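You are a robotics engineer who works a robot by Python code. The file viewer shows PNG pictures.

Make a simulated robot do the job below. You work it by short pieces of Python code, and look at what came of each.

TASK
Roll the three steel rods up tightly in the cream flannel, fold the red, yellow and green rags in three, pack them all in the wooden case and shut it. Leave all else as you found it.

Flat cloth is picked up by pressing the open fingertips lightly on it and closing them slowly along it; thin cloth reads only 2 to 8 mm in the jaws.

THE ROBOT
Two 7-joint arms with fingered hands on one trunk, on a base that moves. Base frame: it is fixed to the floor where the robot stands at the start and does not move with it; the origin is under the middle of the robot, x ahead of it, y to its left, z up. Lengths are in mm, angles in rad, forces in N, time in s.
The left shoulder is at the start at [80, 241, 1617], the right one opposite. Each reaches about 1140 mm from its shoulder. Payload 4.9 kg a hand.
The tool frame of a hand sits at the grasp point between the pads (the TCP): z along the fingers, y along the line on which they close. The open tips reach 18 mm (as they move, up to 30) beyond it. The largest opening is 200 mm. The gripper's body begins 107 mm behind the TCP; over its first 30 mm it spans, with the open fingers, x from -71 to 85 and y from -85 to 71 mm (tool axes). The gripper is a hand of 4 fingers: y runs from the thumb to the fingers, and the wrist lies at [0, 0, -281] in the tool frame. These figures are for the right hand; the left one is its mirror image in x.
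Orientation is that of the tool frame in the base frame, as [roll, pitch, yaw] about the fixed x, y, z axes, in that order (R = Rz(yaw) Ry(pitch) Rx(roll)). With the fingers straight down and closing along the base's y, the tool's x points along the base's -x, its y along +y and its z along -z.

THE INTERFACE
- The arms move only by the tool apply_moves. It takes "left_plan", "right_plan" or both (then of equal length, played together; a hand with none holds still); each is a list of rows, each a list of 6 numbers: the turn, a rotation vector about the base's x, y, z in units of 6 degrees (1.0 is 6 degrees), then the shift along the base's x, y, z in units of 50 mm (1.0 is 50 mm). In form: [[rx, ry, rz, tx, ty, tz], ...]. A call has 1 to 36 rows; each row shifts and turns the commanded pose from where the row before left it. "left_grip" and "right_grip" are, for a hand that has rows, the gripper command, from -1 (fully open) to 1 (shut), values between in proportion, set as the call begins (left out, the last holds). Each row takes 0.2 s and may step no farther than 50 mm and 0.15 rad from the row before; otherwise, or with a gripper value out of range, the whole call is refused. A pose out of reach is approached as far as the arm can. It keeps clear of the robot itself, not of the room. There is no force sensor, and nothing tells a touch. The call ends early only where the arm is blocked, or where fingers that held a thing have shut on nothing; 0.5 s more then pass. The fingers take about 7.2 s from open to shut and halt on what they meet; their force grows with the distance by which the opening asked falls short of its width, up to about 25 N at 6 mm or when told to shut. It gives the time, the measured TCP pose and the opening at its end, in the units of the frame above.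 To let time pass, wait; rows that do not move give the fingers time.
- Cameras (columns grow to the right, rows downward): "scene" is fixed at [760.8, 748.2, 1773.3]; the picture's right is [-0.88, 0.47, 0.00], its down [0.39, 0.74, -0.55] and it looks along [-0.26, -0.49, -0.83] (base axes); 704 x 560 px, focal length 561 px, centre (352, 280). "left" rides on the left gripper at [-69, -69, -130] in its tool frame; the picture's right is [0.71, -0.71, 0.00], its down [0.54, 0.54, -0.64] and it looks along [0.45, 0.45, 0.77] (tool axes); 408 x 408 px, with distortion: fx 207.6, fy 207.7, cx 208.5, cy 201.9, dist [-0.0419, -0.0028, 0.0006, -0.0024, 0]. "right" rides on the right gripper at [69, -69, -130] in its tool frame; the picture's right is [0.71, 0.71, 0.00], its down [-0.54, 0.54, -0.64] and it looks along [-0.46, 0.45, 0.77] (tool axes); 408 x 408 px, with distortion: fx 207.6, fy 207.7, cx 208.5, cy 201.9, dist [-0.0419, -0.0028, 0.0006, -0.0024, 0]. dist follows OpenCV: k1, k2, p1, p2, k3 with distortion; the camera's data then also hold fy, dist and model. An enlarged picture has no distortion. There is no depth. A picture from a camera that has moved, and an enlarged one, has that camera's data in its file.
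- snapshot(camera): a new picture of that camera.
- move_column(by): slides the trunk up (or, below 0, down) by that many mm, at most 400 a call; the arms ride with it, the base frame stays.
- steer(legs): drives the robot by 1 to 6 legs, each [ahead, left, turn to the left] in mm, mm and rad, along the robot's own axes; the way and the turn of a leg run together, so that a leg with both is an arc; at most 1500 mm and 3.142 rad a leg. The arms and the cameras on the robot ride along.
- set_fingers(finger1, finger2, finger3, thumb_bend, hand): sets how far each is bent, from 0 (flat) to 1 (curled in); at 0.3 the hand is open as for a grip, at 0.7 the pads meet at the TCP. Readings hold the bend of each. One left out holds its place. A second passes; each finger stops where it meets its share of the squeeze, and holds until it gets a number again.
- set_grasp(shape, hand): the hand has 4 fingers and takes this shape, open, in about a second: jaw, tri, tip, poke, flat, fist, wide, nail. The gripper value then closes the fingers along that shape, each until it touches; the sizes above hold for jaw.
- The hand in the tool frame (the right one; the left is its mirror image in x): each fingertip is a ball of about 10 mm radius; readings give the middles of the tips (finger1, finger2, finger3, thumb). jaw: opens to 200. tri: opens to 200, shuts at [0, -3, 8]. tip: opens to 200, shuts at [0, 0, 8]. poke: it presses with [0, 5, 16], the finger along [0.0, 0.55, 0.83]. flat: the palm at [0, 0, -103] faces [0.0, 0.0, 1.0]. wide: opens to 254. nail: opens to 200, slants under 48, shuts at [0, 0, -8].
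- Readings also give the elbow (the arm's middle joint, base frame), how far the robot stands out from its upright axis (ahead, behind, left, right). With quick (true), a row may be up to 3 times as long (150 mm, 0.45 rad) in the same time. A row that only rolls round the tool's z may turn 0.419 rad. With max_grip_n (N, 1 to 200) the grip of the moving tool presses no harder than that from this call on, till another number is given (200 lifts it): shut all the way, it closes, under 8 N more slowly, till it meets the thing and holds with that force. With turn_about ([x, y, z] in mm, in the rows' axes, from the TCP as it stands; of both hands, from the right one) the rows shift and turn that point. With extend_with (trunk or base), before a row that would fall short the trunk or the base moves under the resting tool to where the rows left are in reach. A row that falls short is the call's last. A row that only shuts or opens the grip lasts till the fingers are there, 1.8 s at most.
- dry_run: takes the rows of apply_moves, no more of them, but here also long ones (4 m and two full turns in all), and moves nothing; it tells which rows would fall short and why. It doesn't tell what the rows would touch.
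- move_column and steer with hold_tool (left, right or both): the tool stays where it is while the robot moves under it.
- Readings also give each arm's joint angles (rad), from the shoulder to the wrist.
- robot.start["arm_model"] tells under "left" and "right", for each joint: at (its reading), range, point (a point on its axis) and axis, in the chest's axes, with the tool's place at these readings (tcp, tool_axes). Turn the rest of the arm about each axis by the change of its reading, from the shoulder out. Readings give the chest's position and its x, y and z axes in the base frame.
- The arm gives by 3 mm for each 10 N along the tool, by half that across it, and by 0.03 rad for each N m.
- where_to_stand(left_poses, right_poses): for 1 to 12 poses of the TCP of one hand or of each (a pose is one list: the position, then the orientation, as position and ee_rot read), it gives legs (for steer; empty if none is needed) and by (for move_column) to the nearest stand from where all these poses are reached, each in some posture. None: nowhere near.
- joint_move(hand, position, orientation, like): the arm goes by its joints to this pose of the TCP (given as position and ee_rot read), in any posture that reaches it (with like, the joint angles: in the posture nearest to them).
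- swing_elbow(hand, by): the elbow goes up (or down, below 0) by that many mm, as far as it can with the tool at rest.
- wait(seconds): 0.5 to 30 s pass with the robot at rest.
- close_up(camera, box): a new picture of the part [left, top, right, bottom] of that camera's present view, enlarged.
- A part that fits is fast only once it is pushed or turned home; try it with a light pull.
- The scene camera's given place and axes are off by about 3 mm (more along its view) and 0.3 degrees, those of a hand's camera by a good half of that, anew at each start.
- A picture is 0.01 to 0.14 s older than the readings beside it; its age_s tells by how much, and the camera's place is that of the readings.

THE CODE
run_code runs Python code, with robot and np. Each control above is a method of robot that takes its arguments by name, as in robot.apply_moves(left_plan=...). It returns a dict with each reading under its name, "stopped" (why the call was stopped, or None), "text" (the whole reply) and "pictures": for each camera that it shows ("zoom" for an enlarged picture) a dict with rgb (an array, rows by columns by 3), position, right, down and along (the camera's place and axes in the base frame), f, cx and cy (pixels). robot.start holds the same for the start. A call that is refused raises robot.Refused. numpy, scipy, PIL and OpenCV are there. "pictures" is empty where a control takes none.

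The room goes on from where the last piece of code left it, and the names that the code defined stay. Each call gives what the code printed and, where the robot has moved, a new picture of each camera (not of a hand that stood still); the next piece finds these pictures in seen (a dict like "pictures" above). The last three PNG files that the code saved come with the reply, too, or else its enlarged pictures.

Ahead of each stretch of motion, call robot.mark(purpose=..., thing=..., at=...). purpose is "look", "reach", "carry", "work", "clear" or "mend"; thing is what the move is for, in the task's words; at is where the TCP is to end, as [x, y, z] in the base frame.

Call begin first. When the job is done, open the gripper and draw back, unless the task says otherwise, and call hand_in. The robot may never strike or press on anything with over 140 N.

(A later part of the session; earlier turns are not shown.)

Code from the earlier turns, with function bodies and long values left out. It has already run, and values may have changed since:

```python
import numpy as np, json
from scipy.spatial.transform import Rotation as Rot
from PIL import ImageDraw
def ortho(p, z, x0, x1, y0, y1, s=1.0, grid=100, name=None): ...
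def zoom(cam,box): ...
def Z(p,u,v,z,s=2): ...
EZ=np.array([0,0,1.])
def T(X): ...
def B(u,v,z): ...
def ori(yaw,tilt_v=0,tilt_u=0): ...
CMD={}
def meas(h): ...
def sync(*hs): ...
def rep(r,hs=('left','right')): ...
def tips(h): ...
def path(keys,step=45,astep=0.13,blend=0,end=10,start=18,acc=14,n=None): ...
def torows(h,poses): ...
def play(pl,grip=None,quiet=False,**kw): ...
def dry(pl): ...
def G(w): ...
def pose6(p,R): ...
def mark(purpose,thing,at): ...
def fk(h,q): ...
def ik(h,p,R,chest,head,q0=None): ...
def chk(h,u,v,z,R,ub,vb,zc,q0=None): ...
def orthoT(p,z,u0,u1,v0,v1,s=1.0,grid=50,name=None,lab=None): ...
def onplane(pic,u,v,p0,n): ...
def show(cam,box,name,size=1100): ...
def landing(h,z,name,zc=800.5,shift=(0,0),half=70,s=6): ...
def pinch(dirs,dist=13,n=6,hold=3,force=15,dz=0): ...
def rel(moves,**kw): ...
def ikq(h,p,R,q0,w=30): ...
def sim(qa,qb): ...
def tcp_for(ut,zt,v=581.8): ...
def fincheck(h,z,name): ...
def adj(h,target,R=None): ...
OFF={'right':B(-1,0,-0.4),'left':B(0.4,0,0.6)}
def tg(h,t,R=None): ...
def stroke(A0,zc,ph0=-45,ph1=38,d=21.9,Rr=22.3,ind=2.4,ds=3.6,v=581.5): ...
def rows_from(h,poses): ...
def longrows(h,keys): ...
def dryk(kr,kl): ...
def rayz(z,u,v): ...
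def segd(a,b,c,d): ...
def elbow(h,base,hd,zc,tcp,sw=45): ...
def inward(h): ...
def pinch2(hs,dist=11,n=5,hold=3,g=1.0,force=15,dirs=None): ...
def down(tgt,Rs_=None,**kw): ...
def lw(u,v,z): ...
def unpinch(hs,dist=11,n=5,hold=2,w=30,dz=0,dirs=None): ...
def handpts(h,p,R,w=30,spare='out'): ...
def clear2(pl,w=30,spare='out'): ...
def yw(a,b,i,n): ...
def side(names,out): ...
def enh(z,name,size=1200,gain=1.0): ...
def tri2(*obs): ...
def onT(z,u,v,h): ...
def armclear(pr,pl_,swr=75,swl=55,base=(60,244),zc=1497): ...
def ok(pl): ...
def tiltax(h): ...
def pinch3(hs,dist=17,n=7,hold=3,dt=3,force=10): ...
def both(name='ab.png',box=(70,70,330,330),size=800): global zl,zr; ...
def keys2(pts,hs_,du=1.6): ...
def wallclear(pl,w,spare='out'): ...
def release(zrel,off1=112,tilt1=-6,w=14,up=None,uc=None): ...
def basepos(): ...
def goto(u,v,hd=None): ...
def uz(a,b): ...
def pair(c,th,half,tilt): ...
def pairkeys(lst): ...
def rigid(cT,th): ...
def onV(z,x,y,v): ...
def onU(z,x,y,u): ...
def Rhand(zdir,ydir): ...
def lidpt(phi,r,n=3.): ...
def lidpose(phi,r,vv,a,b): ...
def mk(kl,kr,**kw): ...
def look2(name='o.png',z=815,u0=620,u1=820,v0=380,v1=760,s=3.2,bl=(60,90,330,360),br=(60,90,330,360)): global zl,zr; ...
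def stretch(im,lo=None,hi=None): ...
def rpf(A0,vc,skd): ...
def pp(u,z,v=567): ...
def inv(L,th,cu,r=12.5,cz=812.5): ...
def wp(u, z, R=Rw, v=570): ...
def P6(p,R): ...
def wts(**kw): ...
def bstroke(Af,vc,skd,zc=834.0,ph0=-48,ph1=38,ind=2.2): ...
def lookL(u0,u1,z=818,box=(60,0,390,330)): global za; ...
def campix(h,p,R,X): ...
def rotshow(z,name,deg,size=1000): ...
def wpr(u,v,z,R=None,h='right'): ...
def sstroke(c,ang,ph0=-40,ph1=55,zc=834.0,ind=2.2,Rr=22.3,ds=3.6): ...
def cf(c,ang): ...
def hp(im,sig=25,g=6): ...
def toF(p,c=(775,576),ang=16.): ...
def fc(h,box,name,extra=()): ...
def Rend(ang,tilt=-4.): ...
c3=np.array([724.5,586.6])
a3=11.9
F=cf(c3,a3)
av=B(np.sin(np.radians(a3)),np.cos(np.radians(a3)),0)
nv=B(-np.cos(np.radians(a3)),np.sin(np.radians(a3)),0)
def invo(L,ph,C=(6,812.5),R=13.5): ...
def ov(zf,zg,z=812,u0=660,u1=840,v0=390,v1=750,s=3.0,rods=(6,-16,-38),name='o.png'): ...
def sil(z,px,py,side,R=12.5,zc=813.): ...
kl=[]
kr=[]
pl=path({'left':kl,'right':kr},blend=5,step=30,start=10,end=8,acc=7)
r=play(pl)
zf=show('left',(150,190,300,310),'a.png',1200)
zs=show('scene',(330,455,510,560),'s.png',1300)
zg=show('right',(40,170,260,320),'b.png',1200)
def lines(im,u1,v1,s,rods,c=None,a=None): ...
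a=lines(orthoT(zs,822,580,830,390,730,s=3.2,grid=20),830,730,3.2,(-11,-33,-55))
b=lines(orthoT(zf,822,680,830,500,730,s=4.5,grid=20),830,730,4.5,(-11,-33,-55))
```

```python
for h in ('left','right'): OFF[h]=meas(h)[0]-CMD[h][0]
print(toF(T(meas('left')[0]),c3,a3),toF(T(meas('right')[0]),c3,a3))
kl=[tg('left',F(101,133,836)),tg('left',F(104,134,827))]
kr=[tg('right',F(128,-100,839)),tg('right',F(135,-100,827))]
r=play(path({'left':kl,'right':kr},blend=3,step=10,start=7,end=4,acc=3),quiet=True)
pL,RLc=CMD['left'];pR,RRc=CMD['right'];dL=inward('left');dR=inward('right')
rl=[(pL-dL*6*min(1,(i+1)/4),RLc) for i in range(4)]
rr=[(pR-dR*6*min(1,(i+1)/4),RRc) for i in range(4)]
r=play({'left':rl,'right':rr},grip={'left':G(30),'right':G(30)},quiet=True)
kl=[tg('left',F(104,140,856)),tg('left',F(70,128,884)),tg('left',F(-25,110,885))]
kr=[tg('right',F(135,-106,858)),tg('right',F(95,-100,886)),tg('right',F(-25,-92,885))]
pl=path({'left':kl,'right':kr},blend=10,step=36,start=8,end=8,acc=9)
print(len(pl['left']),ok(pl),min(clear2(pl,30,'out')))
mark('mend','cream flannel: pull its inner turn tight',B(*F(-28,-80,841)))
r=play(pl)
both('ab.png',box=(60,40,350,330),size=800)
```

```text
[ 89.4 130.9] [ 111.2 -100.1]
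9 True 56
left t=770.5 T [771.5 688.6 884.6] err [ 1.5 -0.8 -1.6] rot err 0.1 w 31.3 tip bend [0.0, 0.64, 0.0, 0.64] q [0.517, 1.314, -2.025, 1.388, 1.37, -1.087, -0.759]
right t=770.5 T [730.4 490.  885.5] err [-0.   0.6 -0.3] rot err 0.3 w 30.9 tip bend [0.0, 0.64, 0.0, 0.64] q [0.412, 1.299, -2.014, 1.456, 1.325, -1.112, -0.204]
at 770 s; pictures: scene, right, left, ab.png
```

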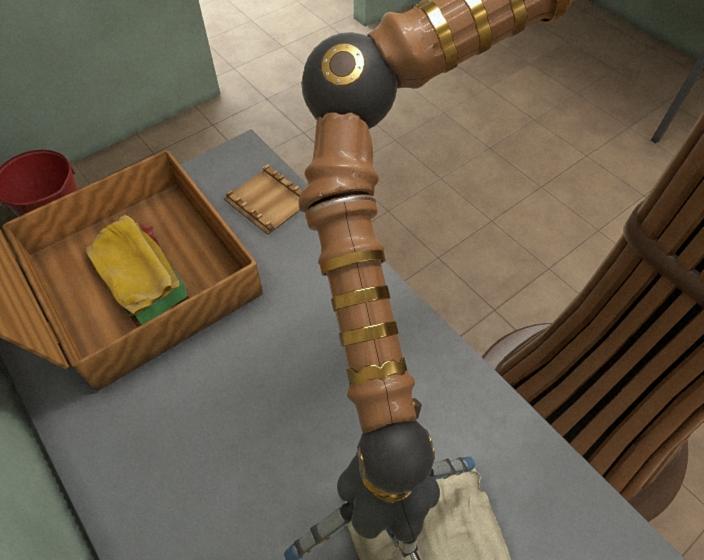

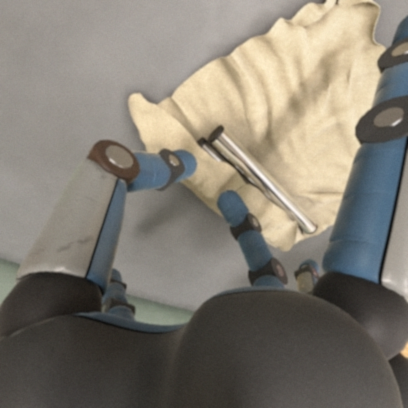

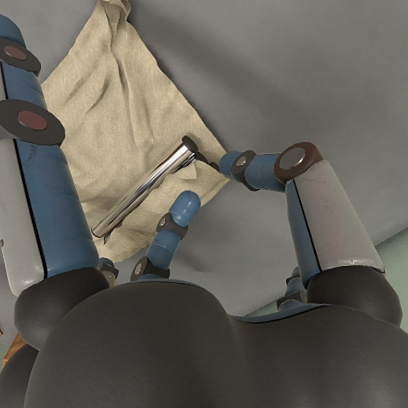

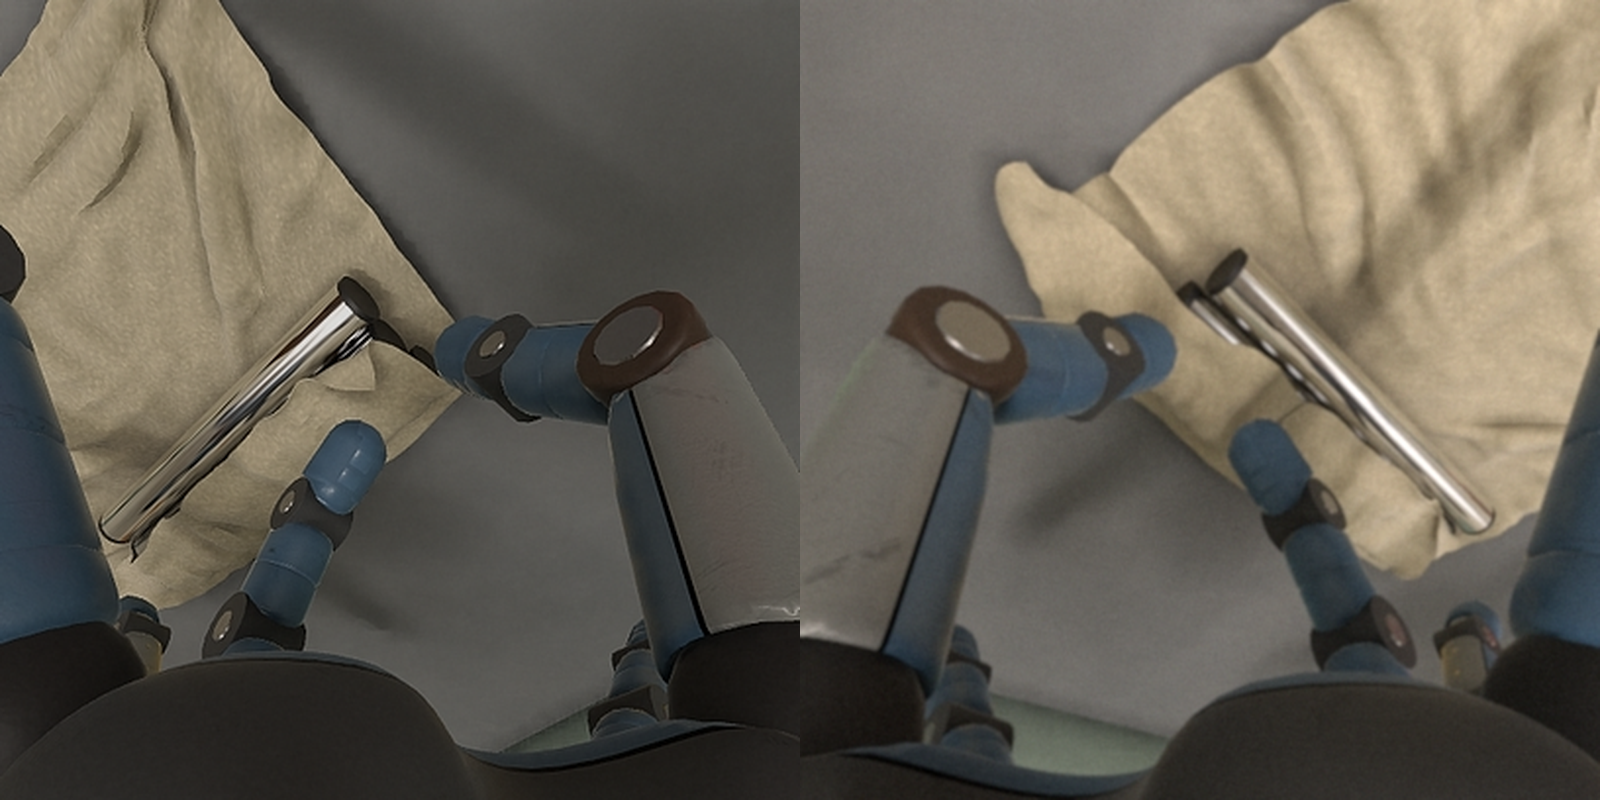

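```python
zf9=show('left',(130,125,240,235),'a.png',1200); zg9=show('right',(180,110,330,260),'b.png',1200)
zl_=zoom('left',(40,0,260,290)); zr_=zoom('right',(110,0,400,270))
ov(zl_,zr_,z=803,u0=560,u1=820,v0=390,v1=780,s=2.6,rods=(-7,-29,-51))
```

```text
at 770 s; pictures: a.png, b.png, o.png
```

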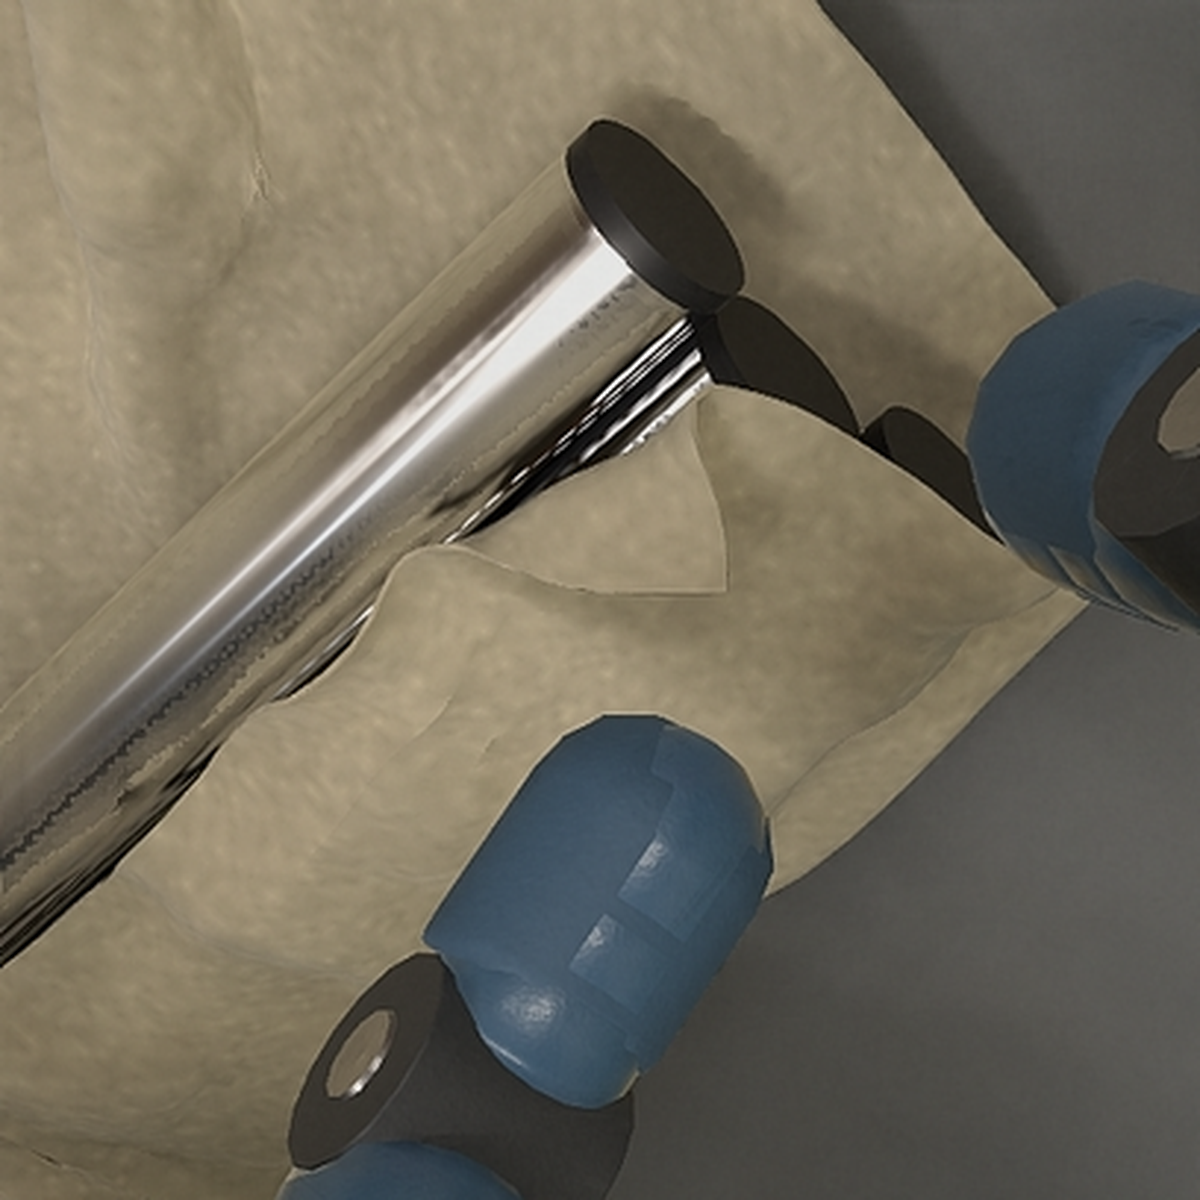

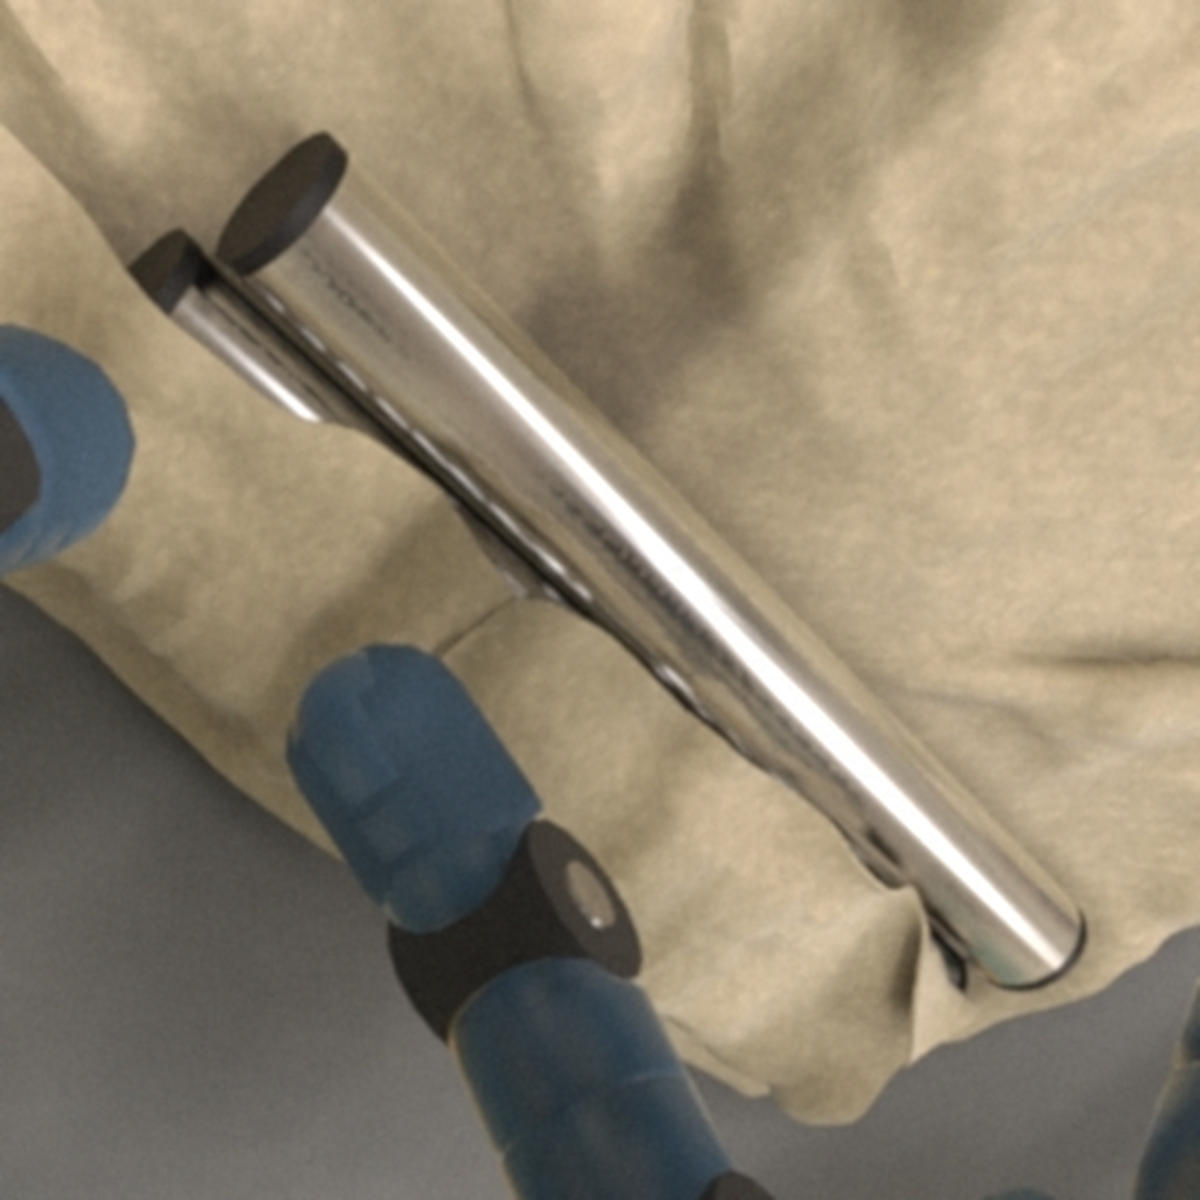

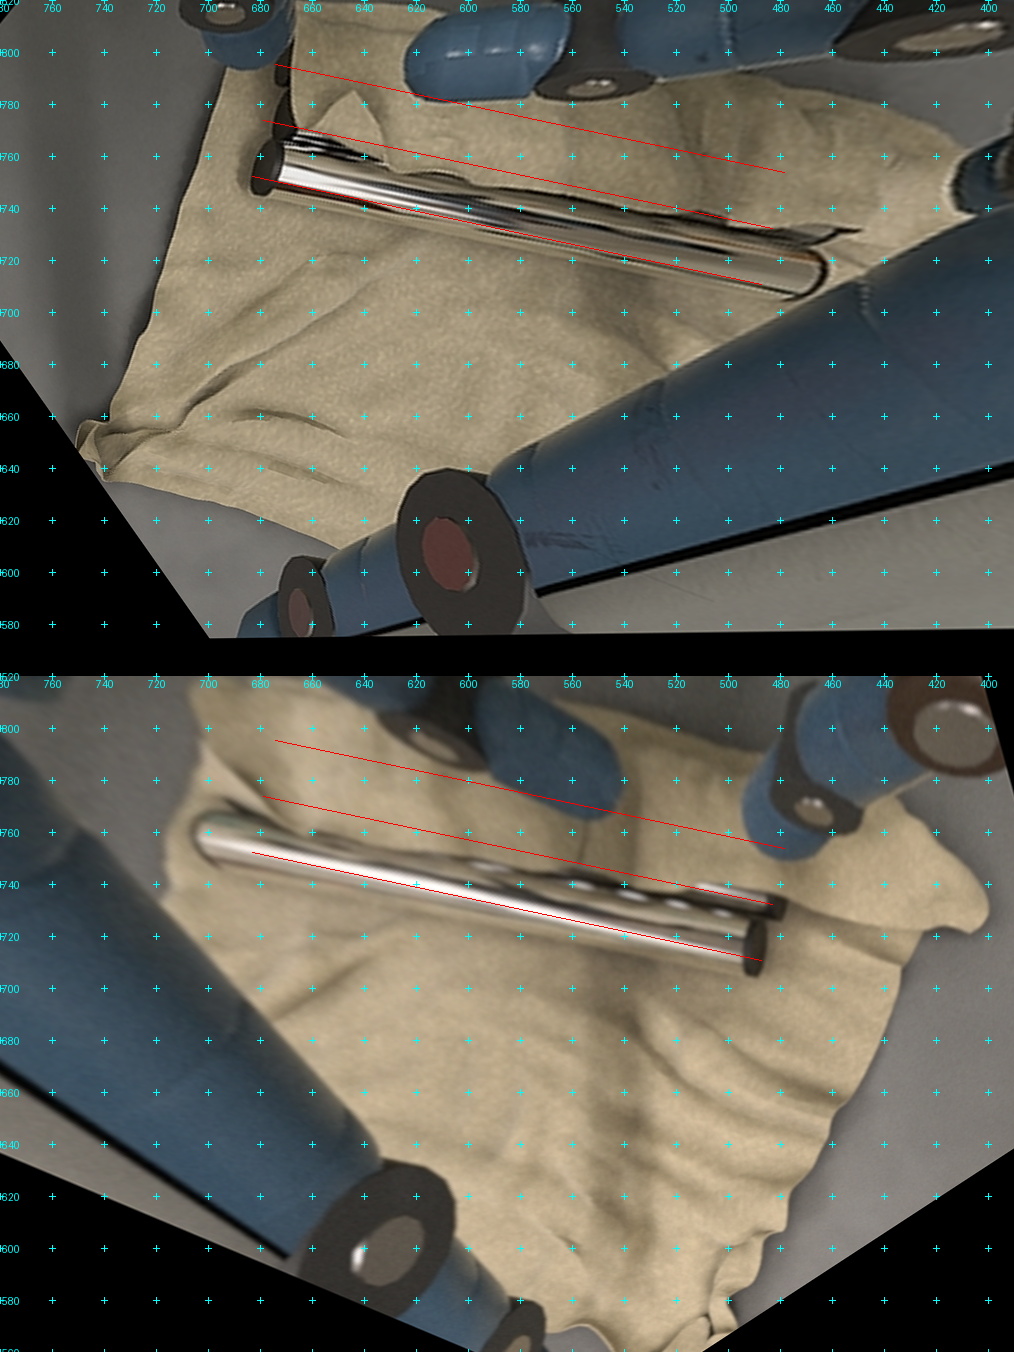

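```python
print('L ends',[toF(onT(zf9,*p,812.5),c3,a3).tolist() for p in ((668,205),(792,388),(945,500))])
print('R ends',[toF(onT(zg9,*p,812.5),c3,a3).tolist() for p in ((275,195),(130,292))])
print('near sil',[sil(zf9,*p,1,R=11,zc=812.5) for p in ((565,160),(300,428),(30,680))],[sil(zg9,*p,1,R=11,zc=812.5) for p in ((348,165),(700,520),(1075,905))])
print('far side',[sil(zf9,*p,-1) for p in ((1080,612),(950,735),(800,880))],[sil(zg9,*p,-1) for p in ((10,590),(140,695),(320,845))])
print('ear',[toF(onT(zf9,*p,827),c3,a3).tolist() for p in ((712,383),(725,590),(430,548),(860,437),(1000,545),(250,715),(120,868))])
print('edge R',[toF(onT(zg9,*p,825),c3,a3).tolist() for p in ((135,275),(310,420),(450,495),(530,595),(700,715))])
```

```text
L ends [[-8.7, 100.5], [-30.7, 95.6], [-51.0, 98.2]]
R ends [[-8.1, -101.5], [-30.9, -105.7]]
near sil [(-10.3, 96.7), (-11.0, 55.7), (-10.3, 8.3)] [(-10.0, -97.7), (-8.7, -21.5), (-7.5, 95.0)]
far side [(-56.8, 99.8), (-59.8, 78.4), (-63.7, 50.9)] [(-64.4, -86.0), (-65.3, -58.0), (-67.4, -13.0)]
ear [[-19.8, 96.3], [-36.9, 80.8], [-13.6, 63.0], [-33.4, 102.5], [-51.6, 104.4], [-14.1, 33.3], [-17.2, 5.7]]
edge R [[-24.3, -110.3], [-22.7, -80.0], [-17.0, -57.9], [-19.6, -36.9], [-15.1, -0.8]]
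at 770 s; pictures: none, as the robot has not moved
```

```python
for h in ('left','right'): OFF[h]=meas(h)[0]-CMD[h][0]
RL=ori(-191.9);RR=ori(-11.9)
kl=[tg('left',F(-30,75,866),RL),tg('left',F(-30.8,63,850),RL),tg('left',F(-30.8,63,839.8),RL)]
kr=[tg('right',F(-42,-100,884),RR),tg('right',F(-50,-104,880),RR),tg('right',F(-52,-104,876),RR)]
pl=path({'left':kl,'right':kr},blend=3,step=20,start=10,end=3,acc=5)
print(len(pl['left']),ok(pl),clear2(pl,30,'out'))
if min(clear2(pl,30,'out'))>=12:
    r=play(pl)
    print(np.round(tips('left')[[1,3]],1),[toF(t,c3,a3) for t in tips('left')[[1,3]]])
    zf=show('left',(140,115,270,245),'a.png',900)
```

```text
7 True [50, 42, 33, 29, 28, 29, 29]
left t=772.4 T [768.1 642.  840.9] err [ 1.9 -0.7 -0.5] rot err 0.3 w 31.2 tip bend [0.0, 0.64, 0.0, 0.64] q [0.408, 1.241, -2.025, 1.271, 1.354, -1.056, -0.771]
right t=772.4 T [753.8 474.1 875.4] err [-0.2  0.6 -0.9] rot err 0.2 w 30.9 tip bend [0.0, 0.64, 0.0, 0.64] q [0.41, 1.281, -2.002, 1.372, 1.342, -1.103, -0.288]
[[763.2 617.7 832.8]
 [773.3 666.6 833. ]] [array([-31.4,  38.4]), array([-31.2,  88.3])]
at 772 s; pictures: scene, right, left, a.png
```

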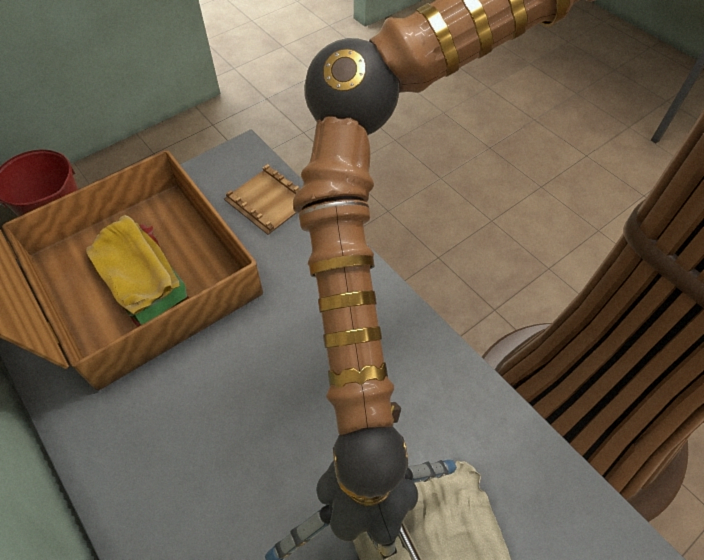

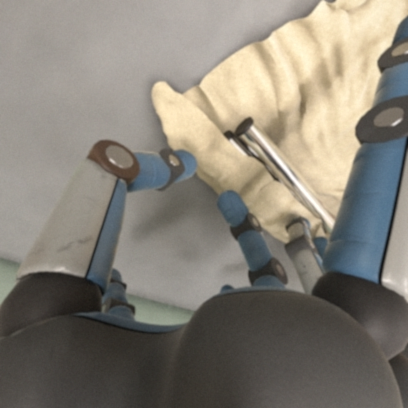

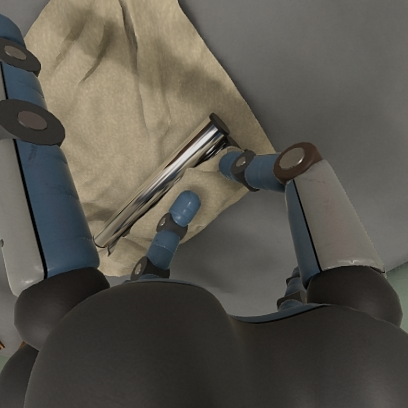

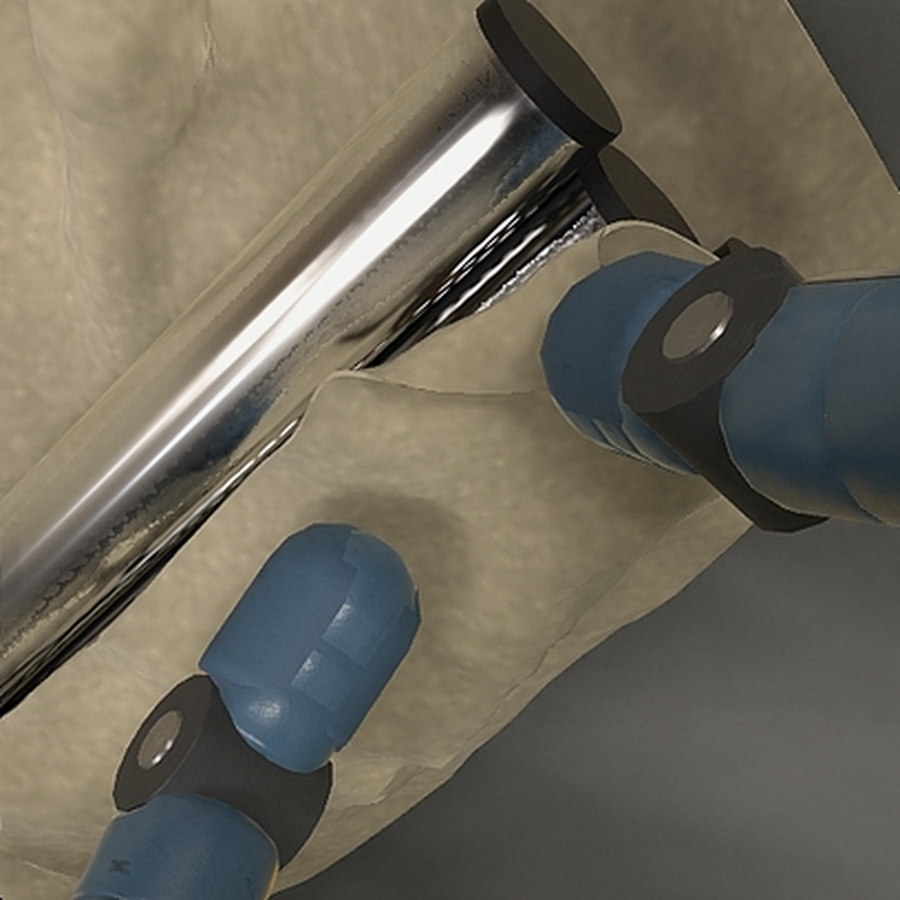

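```python
pL,RLc=CMD['left'];dL=inward('left')
rl=[(pL-dL*12*min(1,(i+1)/5.5),RLc) for i in range(7)]
def lean(R,deg): return Rot.from_rotvec(nv*np.radians(deg))*R
print('lean +10 tool z',T(lean(RLc,10).apply([0,0,1])).round(2))
sg=1 if (lean(RLc,10).apply([0,0,1])@av)<0 else -1
for z,o,t in ((3,1,1),(7,4,5),(10,8,9),(12,11,12)):
    rl.append((rl[6][0]+EZ*z+av*o+nv*z*0.3,lean(RLc,sg*t)))
r=play({'left':rl},grip={'left':1.0},max_grip_n=14)
print(r['left_fingertips'])
zf=show('left',(90,80,290,280),'a.png',1000); zg=show('right',(180,110,330,260),'b.png',1000)
```

```text
lean +10 tool z [-0.  -0.2 -1. ]
left t=775.0 T [769.4 665.4 851.9] err [ 2.  -0.5 -1.5] rot err 0.2 w 0.0 tip bend [0.19, 0.68, 0.19, 0.7] q [0.562, 1.201, -1.962, 1.285, 1.485, -0.988, -1.007]
[[-125.7, -0.3, 1.9], [1.3, 8.5, 10.8], [125.8, 0.3, 2.4], [-0.5, -8.8, 11.3]]
at 775 s; pictures: scene, left, a.png, b.png
```

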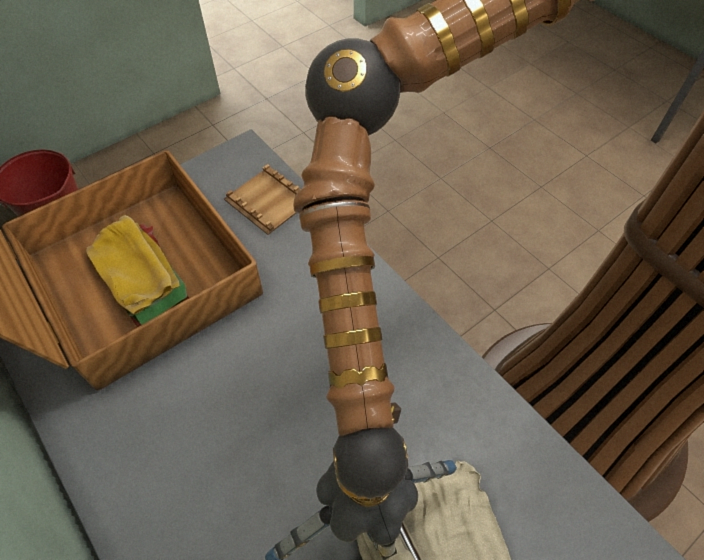

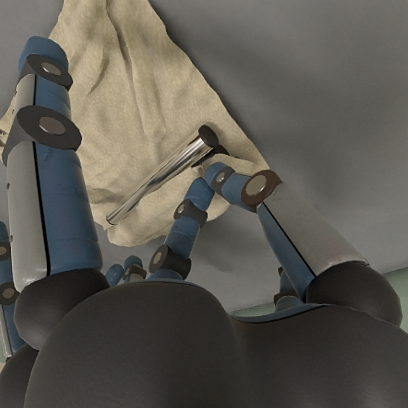

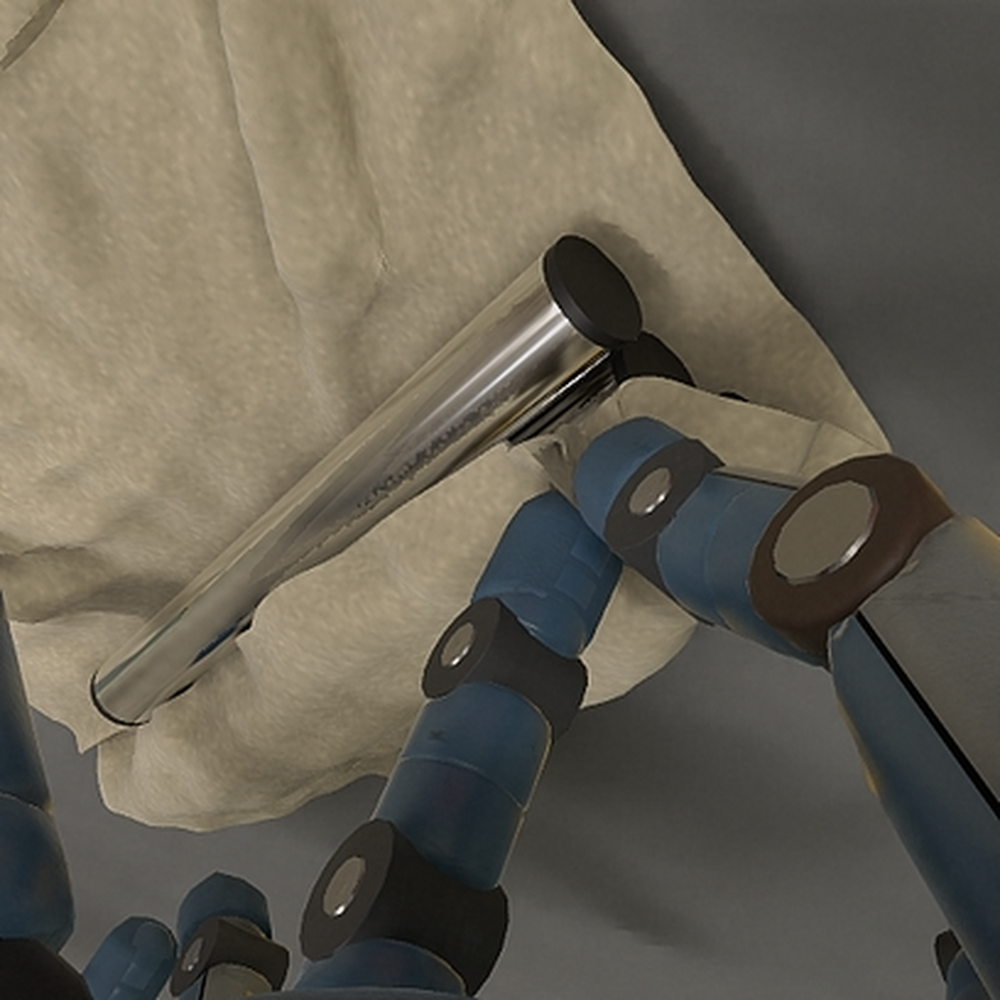

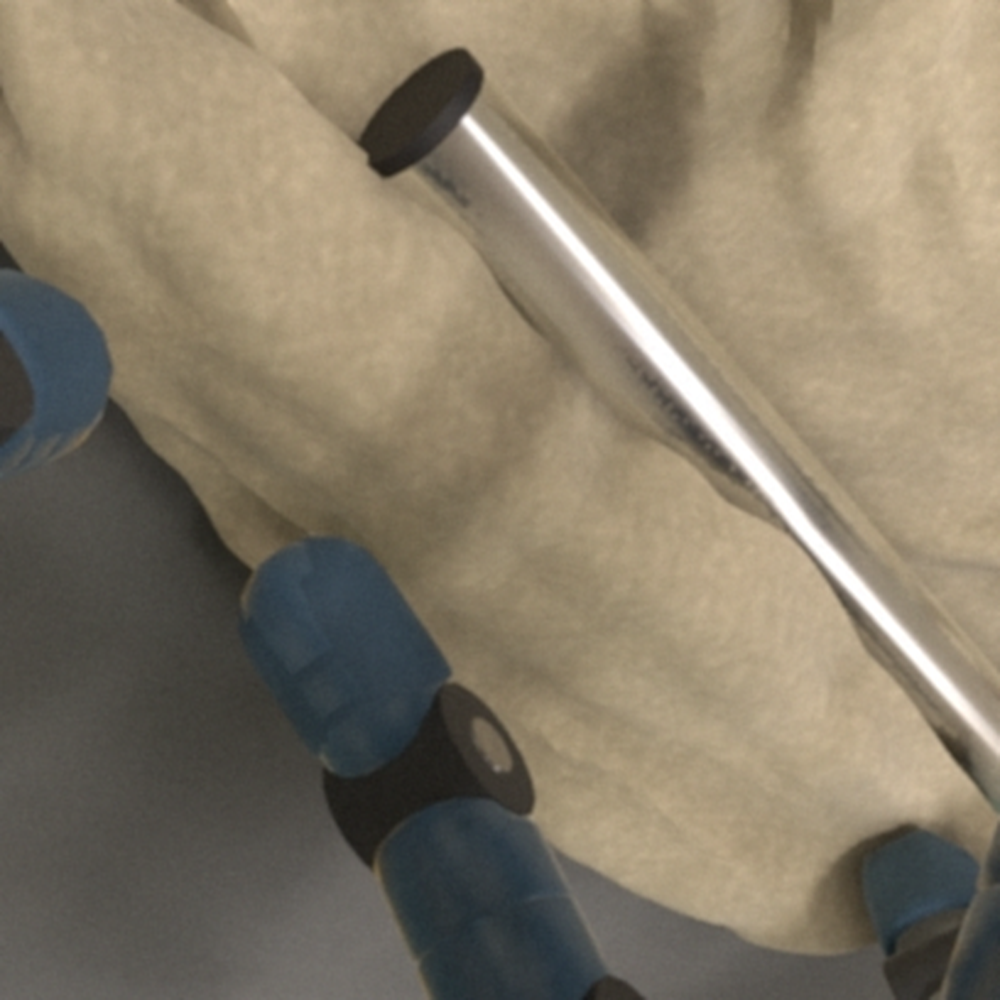

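```python
print('edge R',[toF(onT(zg,*p,824),c3,a3).tolist() for p in ((300,90),(370,165),(490,270),(560,355),(680,455))],'near rod end',toF(onT(zg,415,105,812.5),c3,a3))
OFF['right']=meas('right')[0]-CMD['right'][0]
kr=[tg('right',F(-36,-82,862),RR),tg('right',F(-31,-73,849),RR),tg('right',F(-31,-73,839.6),RR)]
pl=path({'right':kr},blend=3,step=18,start=10,end=3,acc=5)
print(len(pl['right']),ok(pl),clear2(pl,30,'in'))
if min(clear2(pl,30,'in'))>=12:
    r=play(pl)
    print(np.round(tips('right')[[1,3]],1),[toF(t,c3,a3) for t in tips('right')[[1,3]]])
    zg=show('right',(140,105,280,245),'a.png',900)
```

```text
edge R [[-15.8, -118.2], [-15.8, -103.7], [-13.5, -79.3], [-14.4, -60.5], [-11.2, -31.7]] near rod end [  -7.7 -101.5]
6 True [53, 42, 32, 28, 28, 28]
right t=776.5 T [739.9 508.8 840.8] err [0.4 1.4 0.7] rot err 0.2 w 31.0 tip bend [0.0, 0.64, 0.0, 0.64] q [0.335, 1.23, -2.018, 1.311, 1.318, -1.07, -0.248]
[[744.9 533.3 833.4]
 [734.4 484.3 833. ]] [array([-30.9, -47.9]), array([-30.8, -98. ])]
at 777 s; pictures: scene, right, a.png
```

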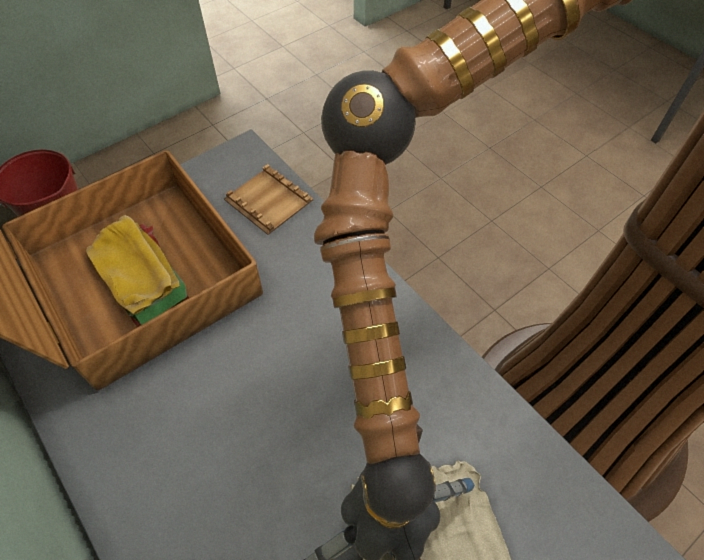

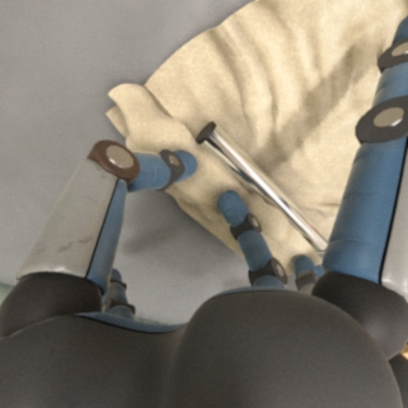

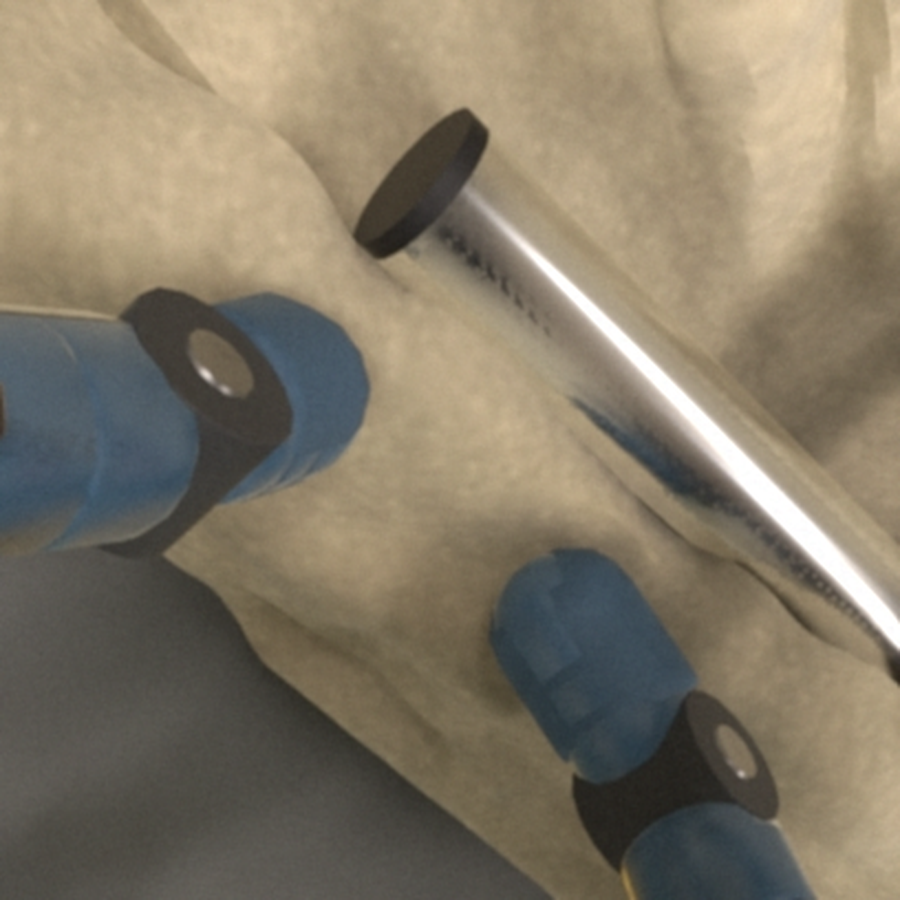

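```python
pR,RRc=CMD['right'];dR=inward('right')
rr=[(pR+dR*12*min(1,(i+1)/5.5),RRc) for i in range(7)]
for z in (3,7,11): rr.append((rr[6][0]+EZ*z+nv*z*0.3,RRc))
print(clear2({'right':rr},20,'in'))
r=play({'right':rr},grip={'right':1.0},max_grip_n=14)
print(r['right_fingertips'])
for h in ('left','right'): OFF[h]=meas(h)[0]-CMD[h][0]
print(toF(T(meas('left')[0]),c3,a3),toF(T(meas('right')[0]),c3,a3))
pl=path({'left':[tg('left',F(-15,87,852)),tg('left',F(-3,88,850))],'right':[tg('right',F(-15,-62,852)),tg('right',F(-3,-62,850))]},step=8,start=5,end=4,acc=3,blend=2)
print(len(pl['left']),min(clear2(pl,4,'in')))
r=play(pl)
both('ab.png',box=(70,60,340,330),size=800)
```

```text
[32, 29, 27, 25, 23, 22, 22, 21, 21, 21]
right t=779.0 T [738.6 520.8 850.6] err [-0.2  1.  -0.5] rot err 0.2 w 0.0 tip bend [0.15, 0.68, 0.13, 0.7] q [0.323, 1.236, -2.0, 1.325, 1.316, -1.087, -0.23]
[[129.4, 0.6, -0.2], [-0.2, 5.9, 11.5], [-134.1, -0.2, -4.5], [0.4, -7.8, 10.1]]
[-27.3  86.6] [-27.3 -61.5]
5 31
left t=780.6 T [746.5 672.  850.3] err [ 2.6 -0.2 -1.2] rot err 0.1 w 0.0 tip bend [0.26, 0.68, 0.26, 0.7] q [0.611, 1.203, -1.988, 1.368, 1.443, -0.979, -0.956]
right t=780.6 T [715.6 525.8 850.2] err [ 0.8  1.5 -0.3] rot err 0.2 w 0.0 tip bend [0.0, 0.69, 0.01, 0.7] q [0.335, 1.239, -2.025, 1.391, 1.288, -1.082, -0.164]
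at 781 s; pictures: scene, right, left, ab.png
```

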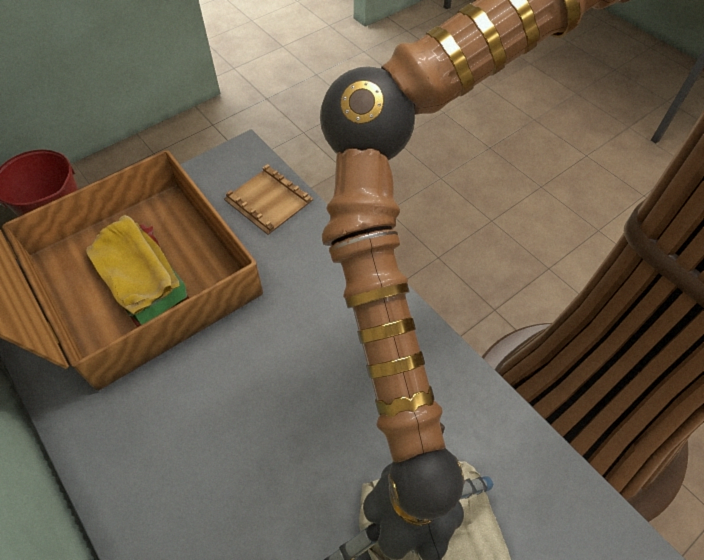

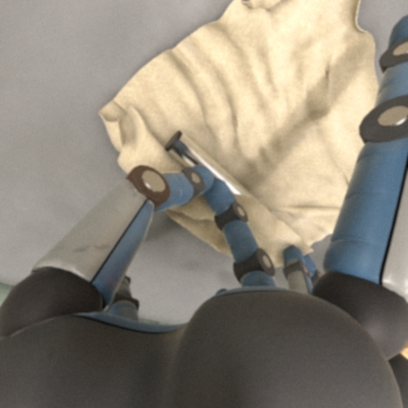

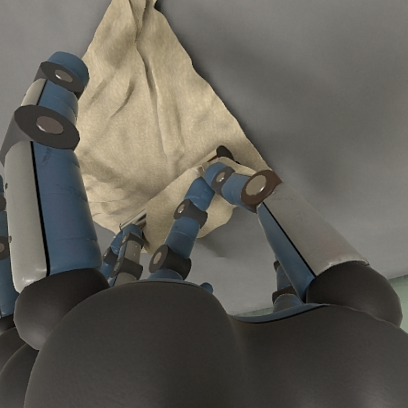

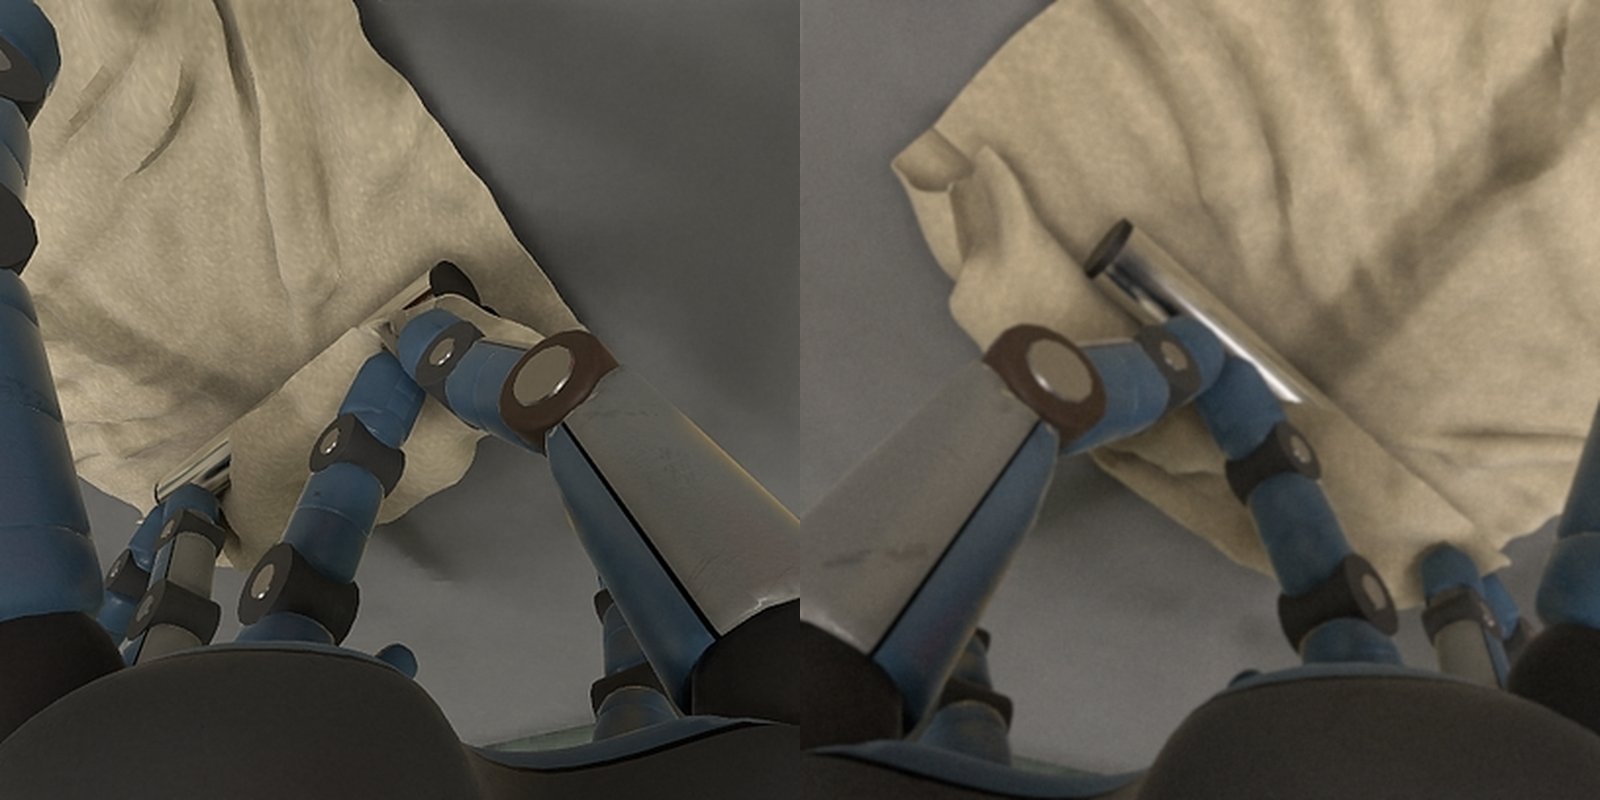

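```python
print(r['right_fingertips'])
zg=show('right',(90,90,320,290),'a.png',1200); zf=show('left',(100,120,280,270),'b.png',1200)
stretch(orthoT(zg,824,680,810,410,620,s=5,grid=10)).save('c.png')
```

```text
[[142.8, 0.3, -9.9], [0.1, 10.1, 10.8], [-138.3, -0.1, -4.9], [0.4, -6.8, 9.1]]
at 781 s; pictures: a.png, b.png, c.png
```

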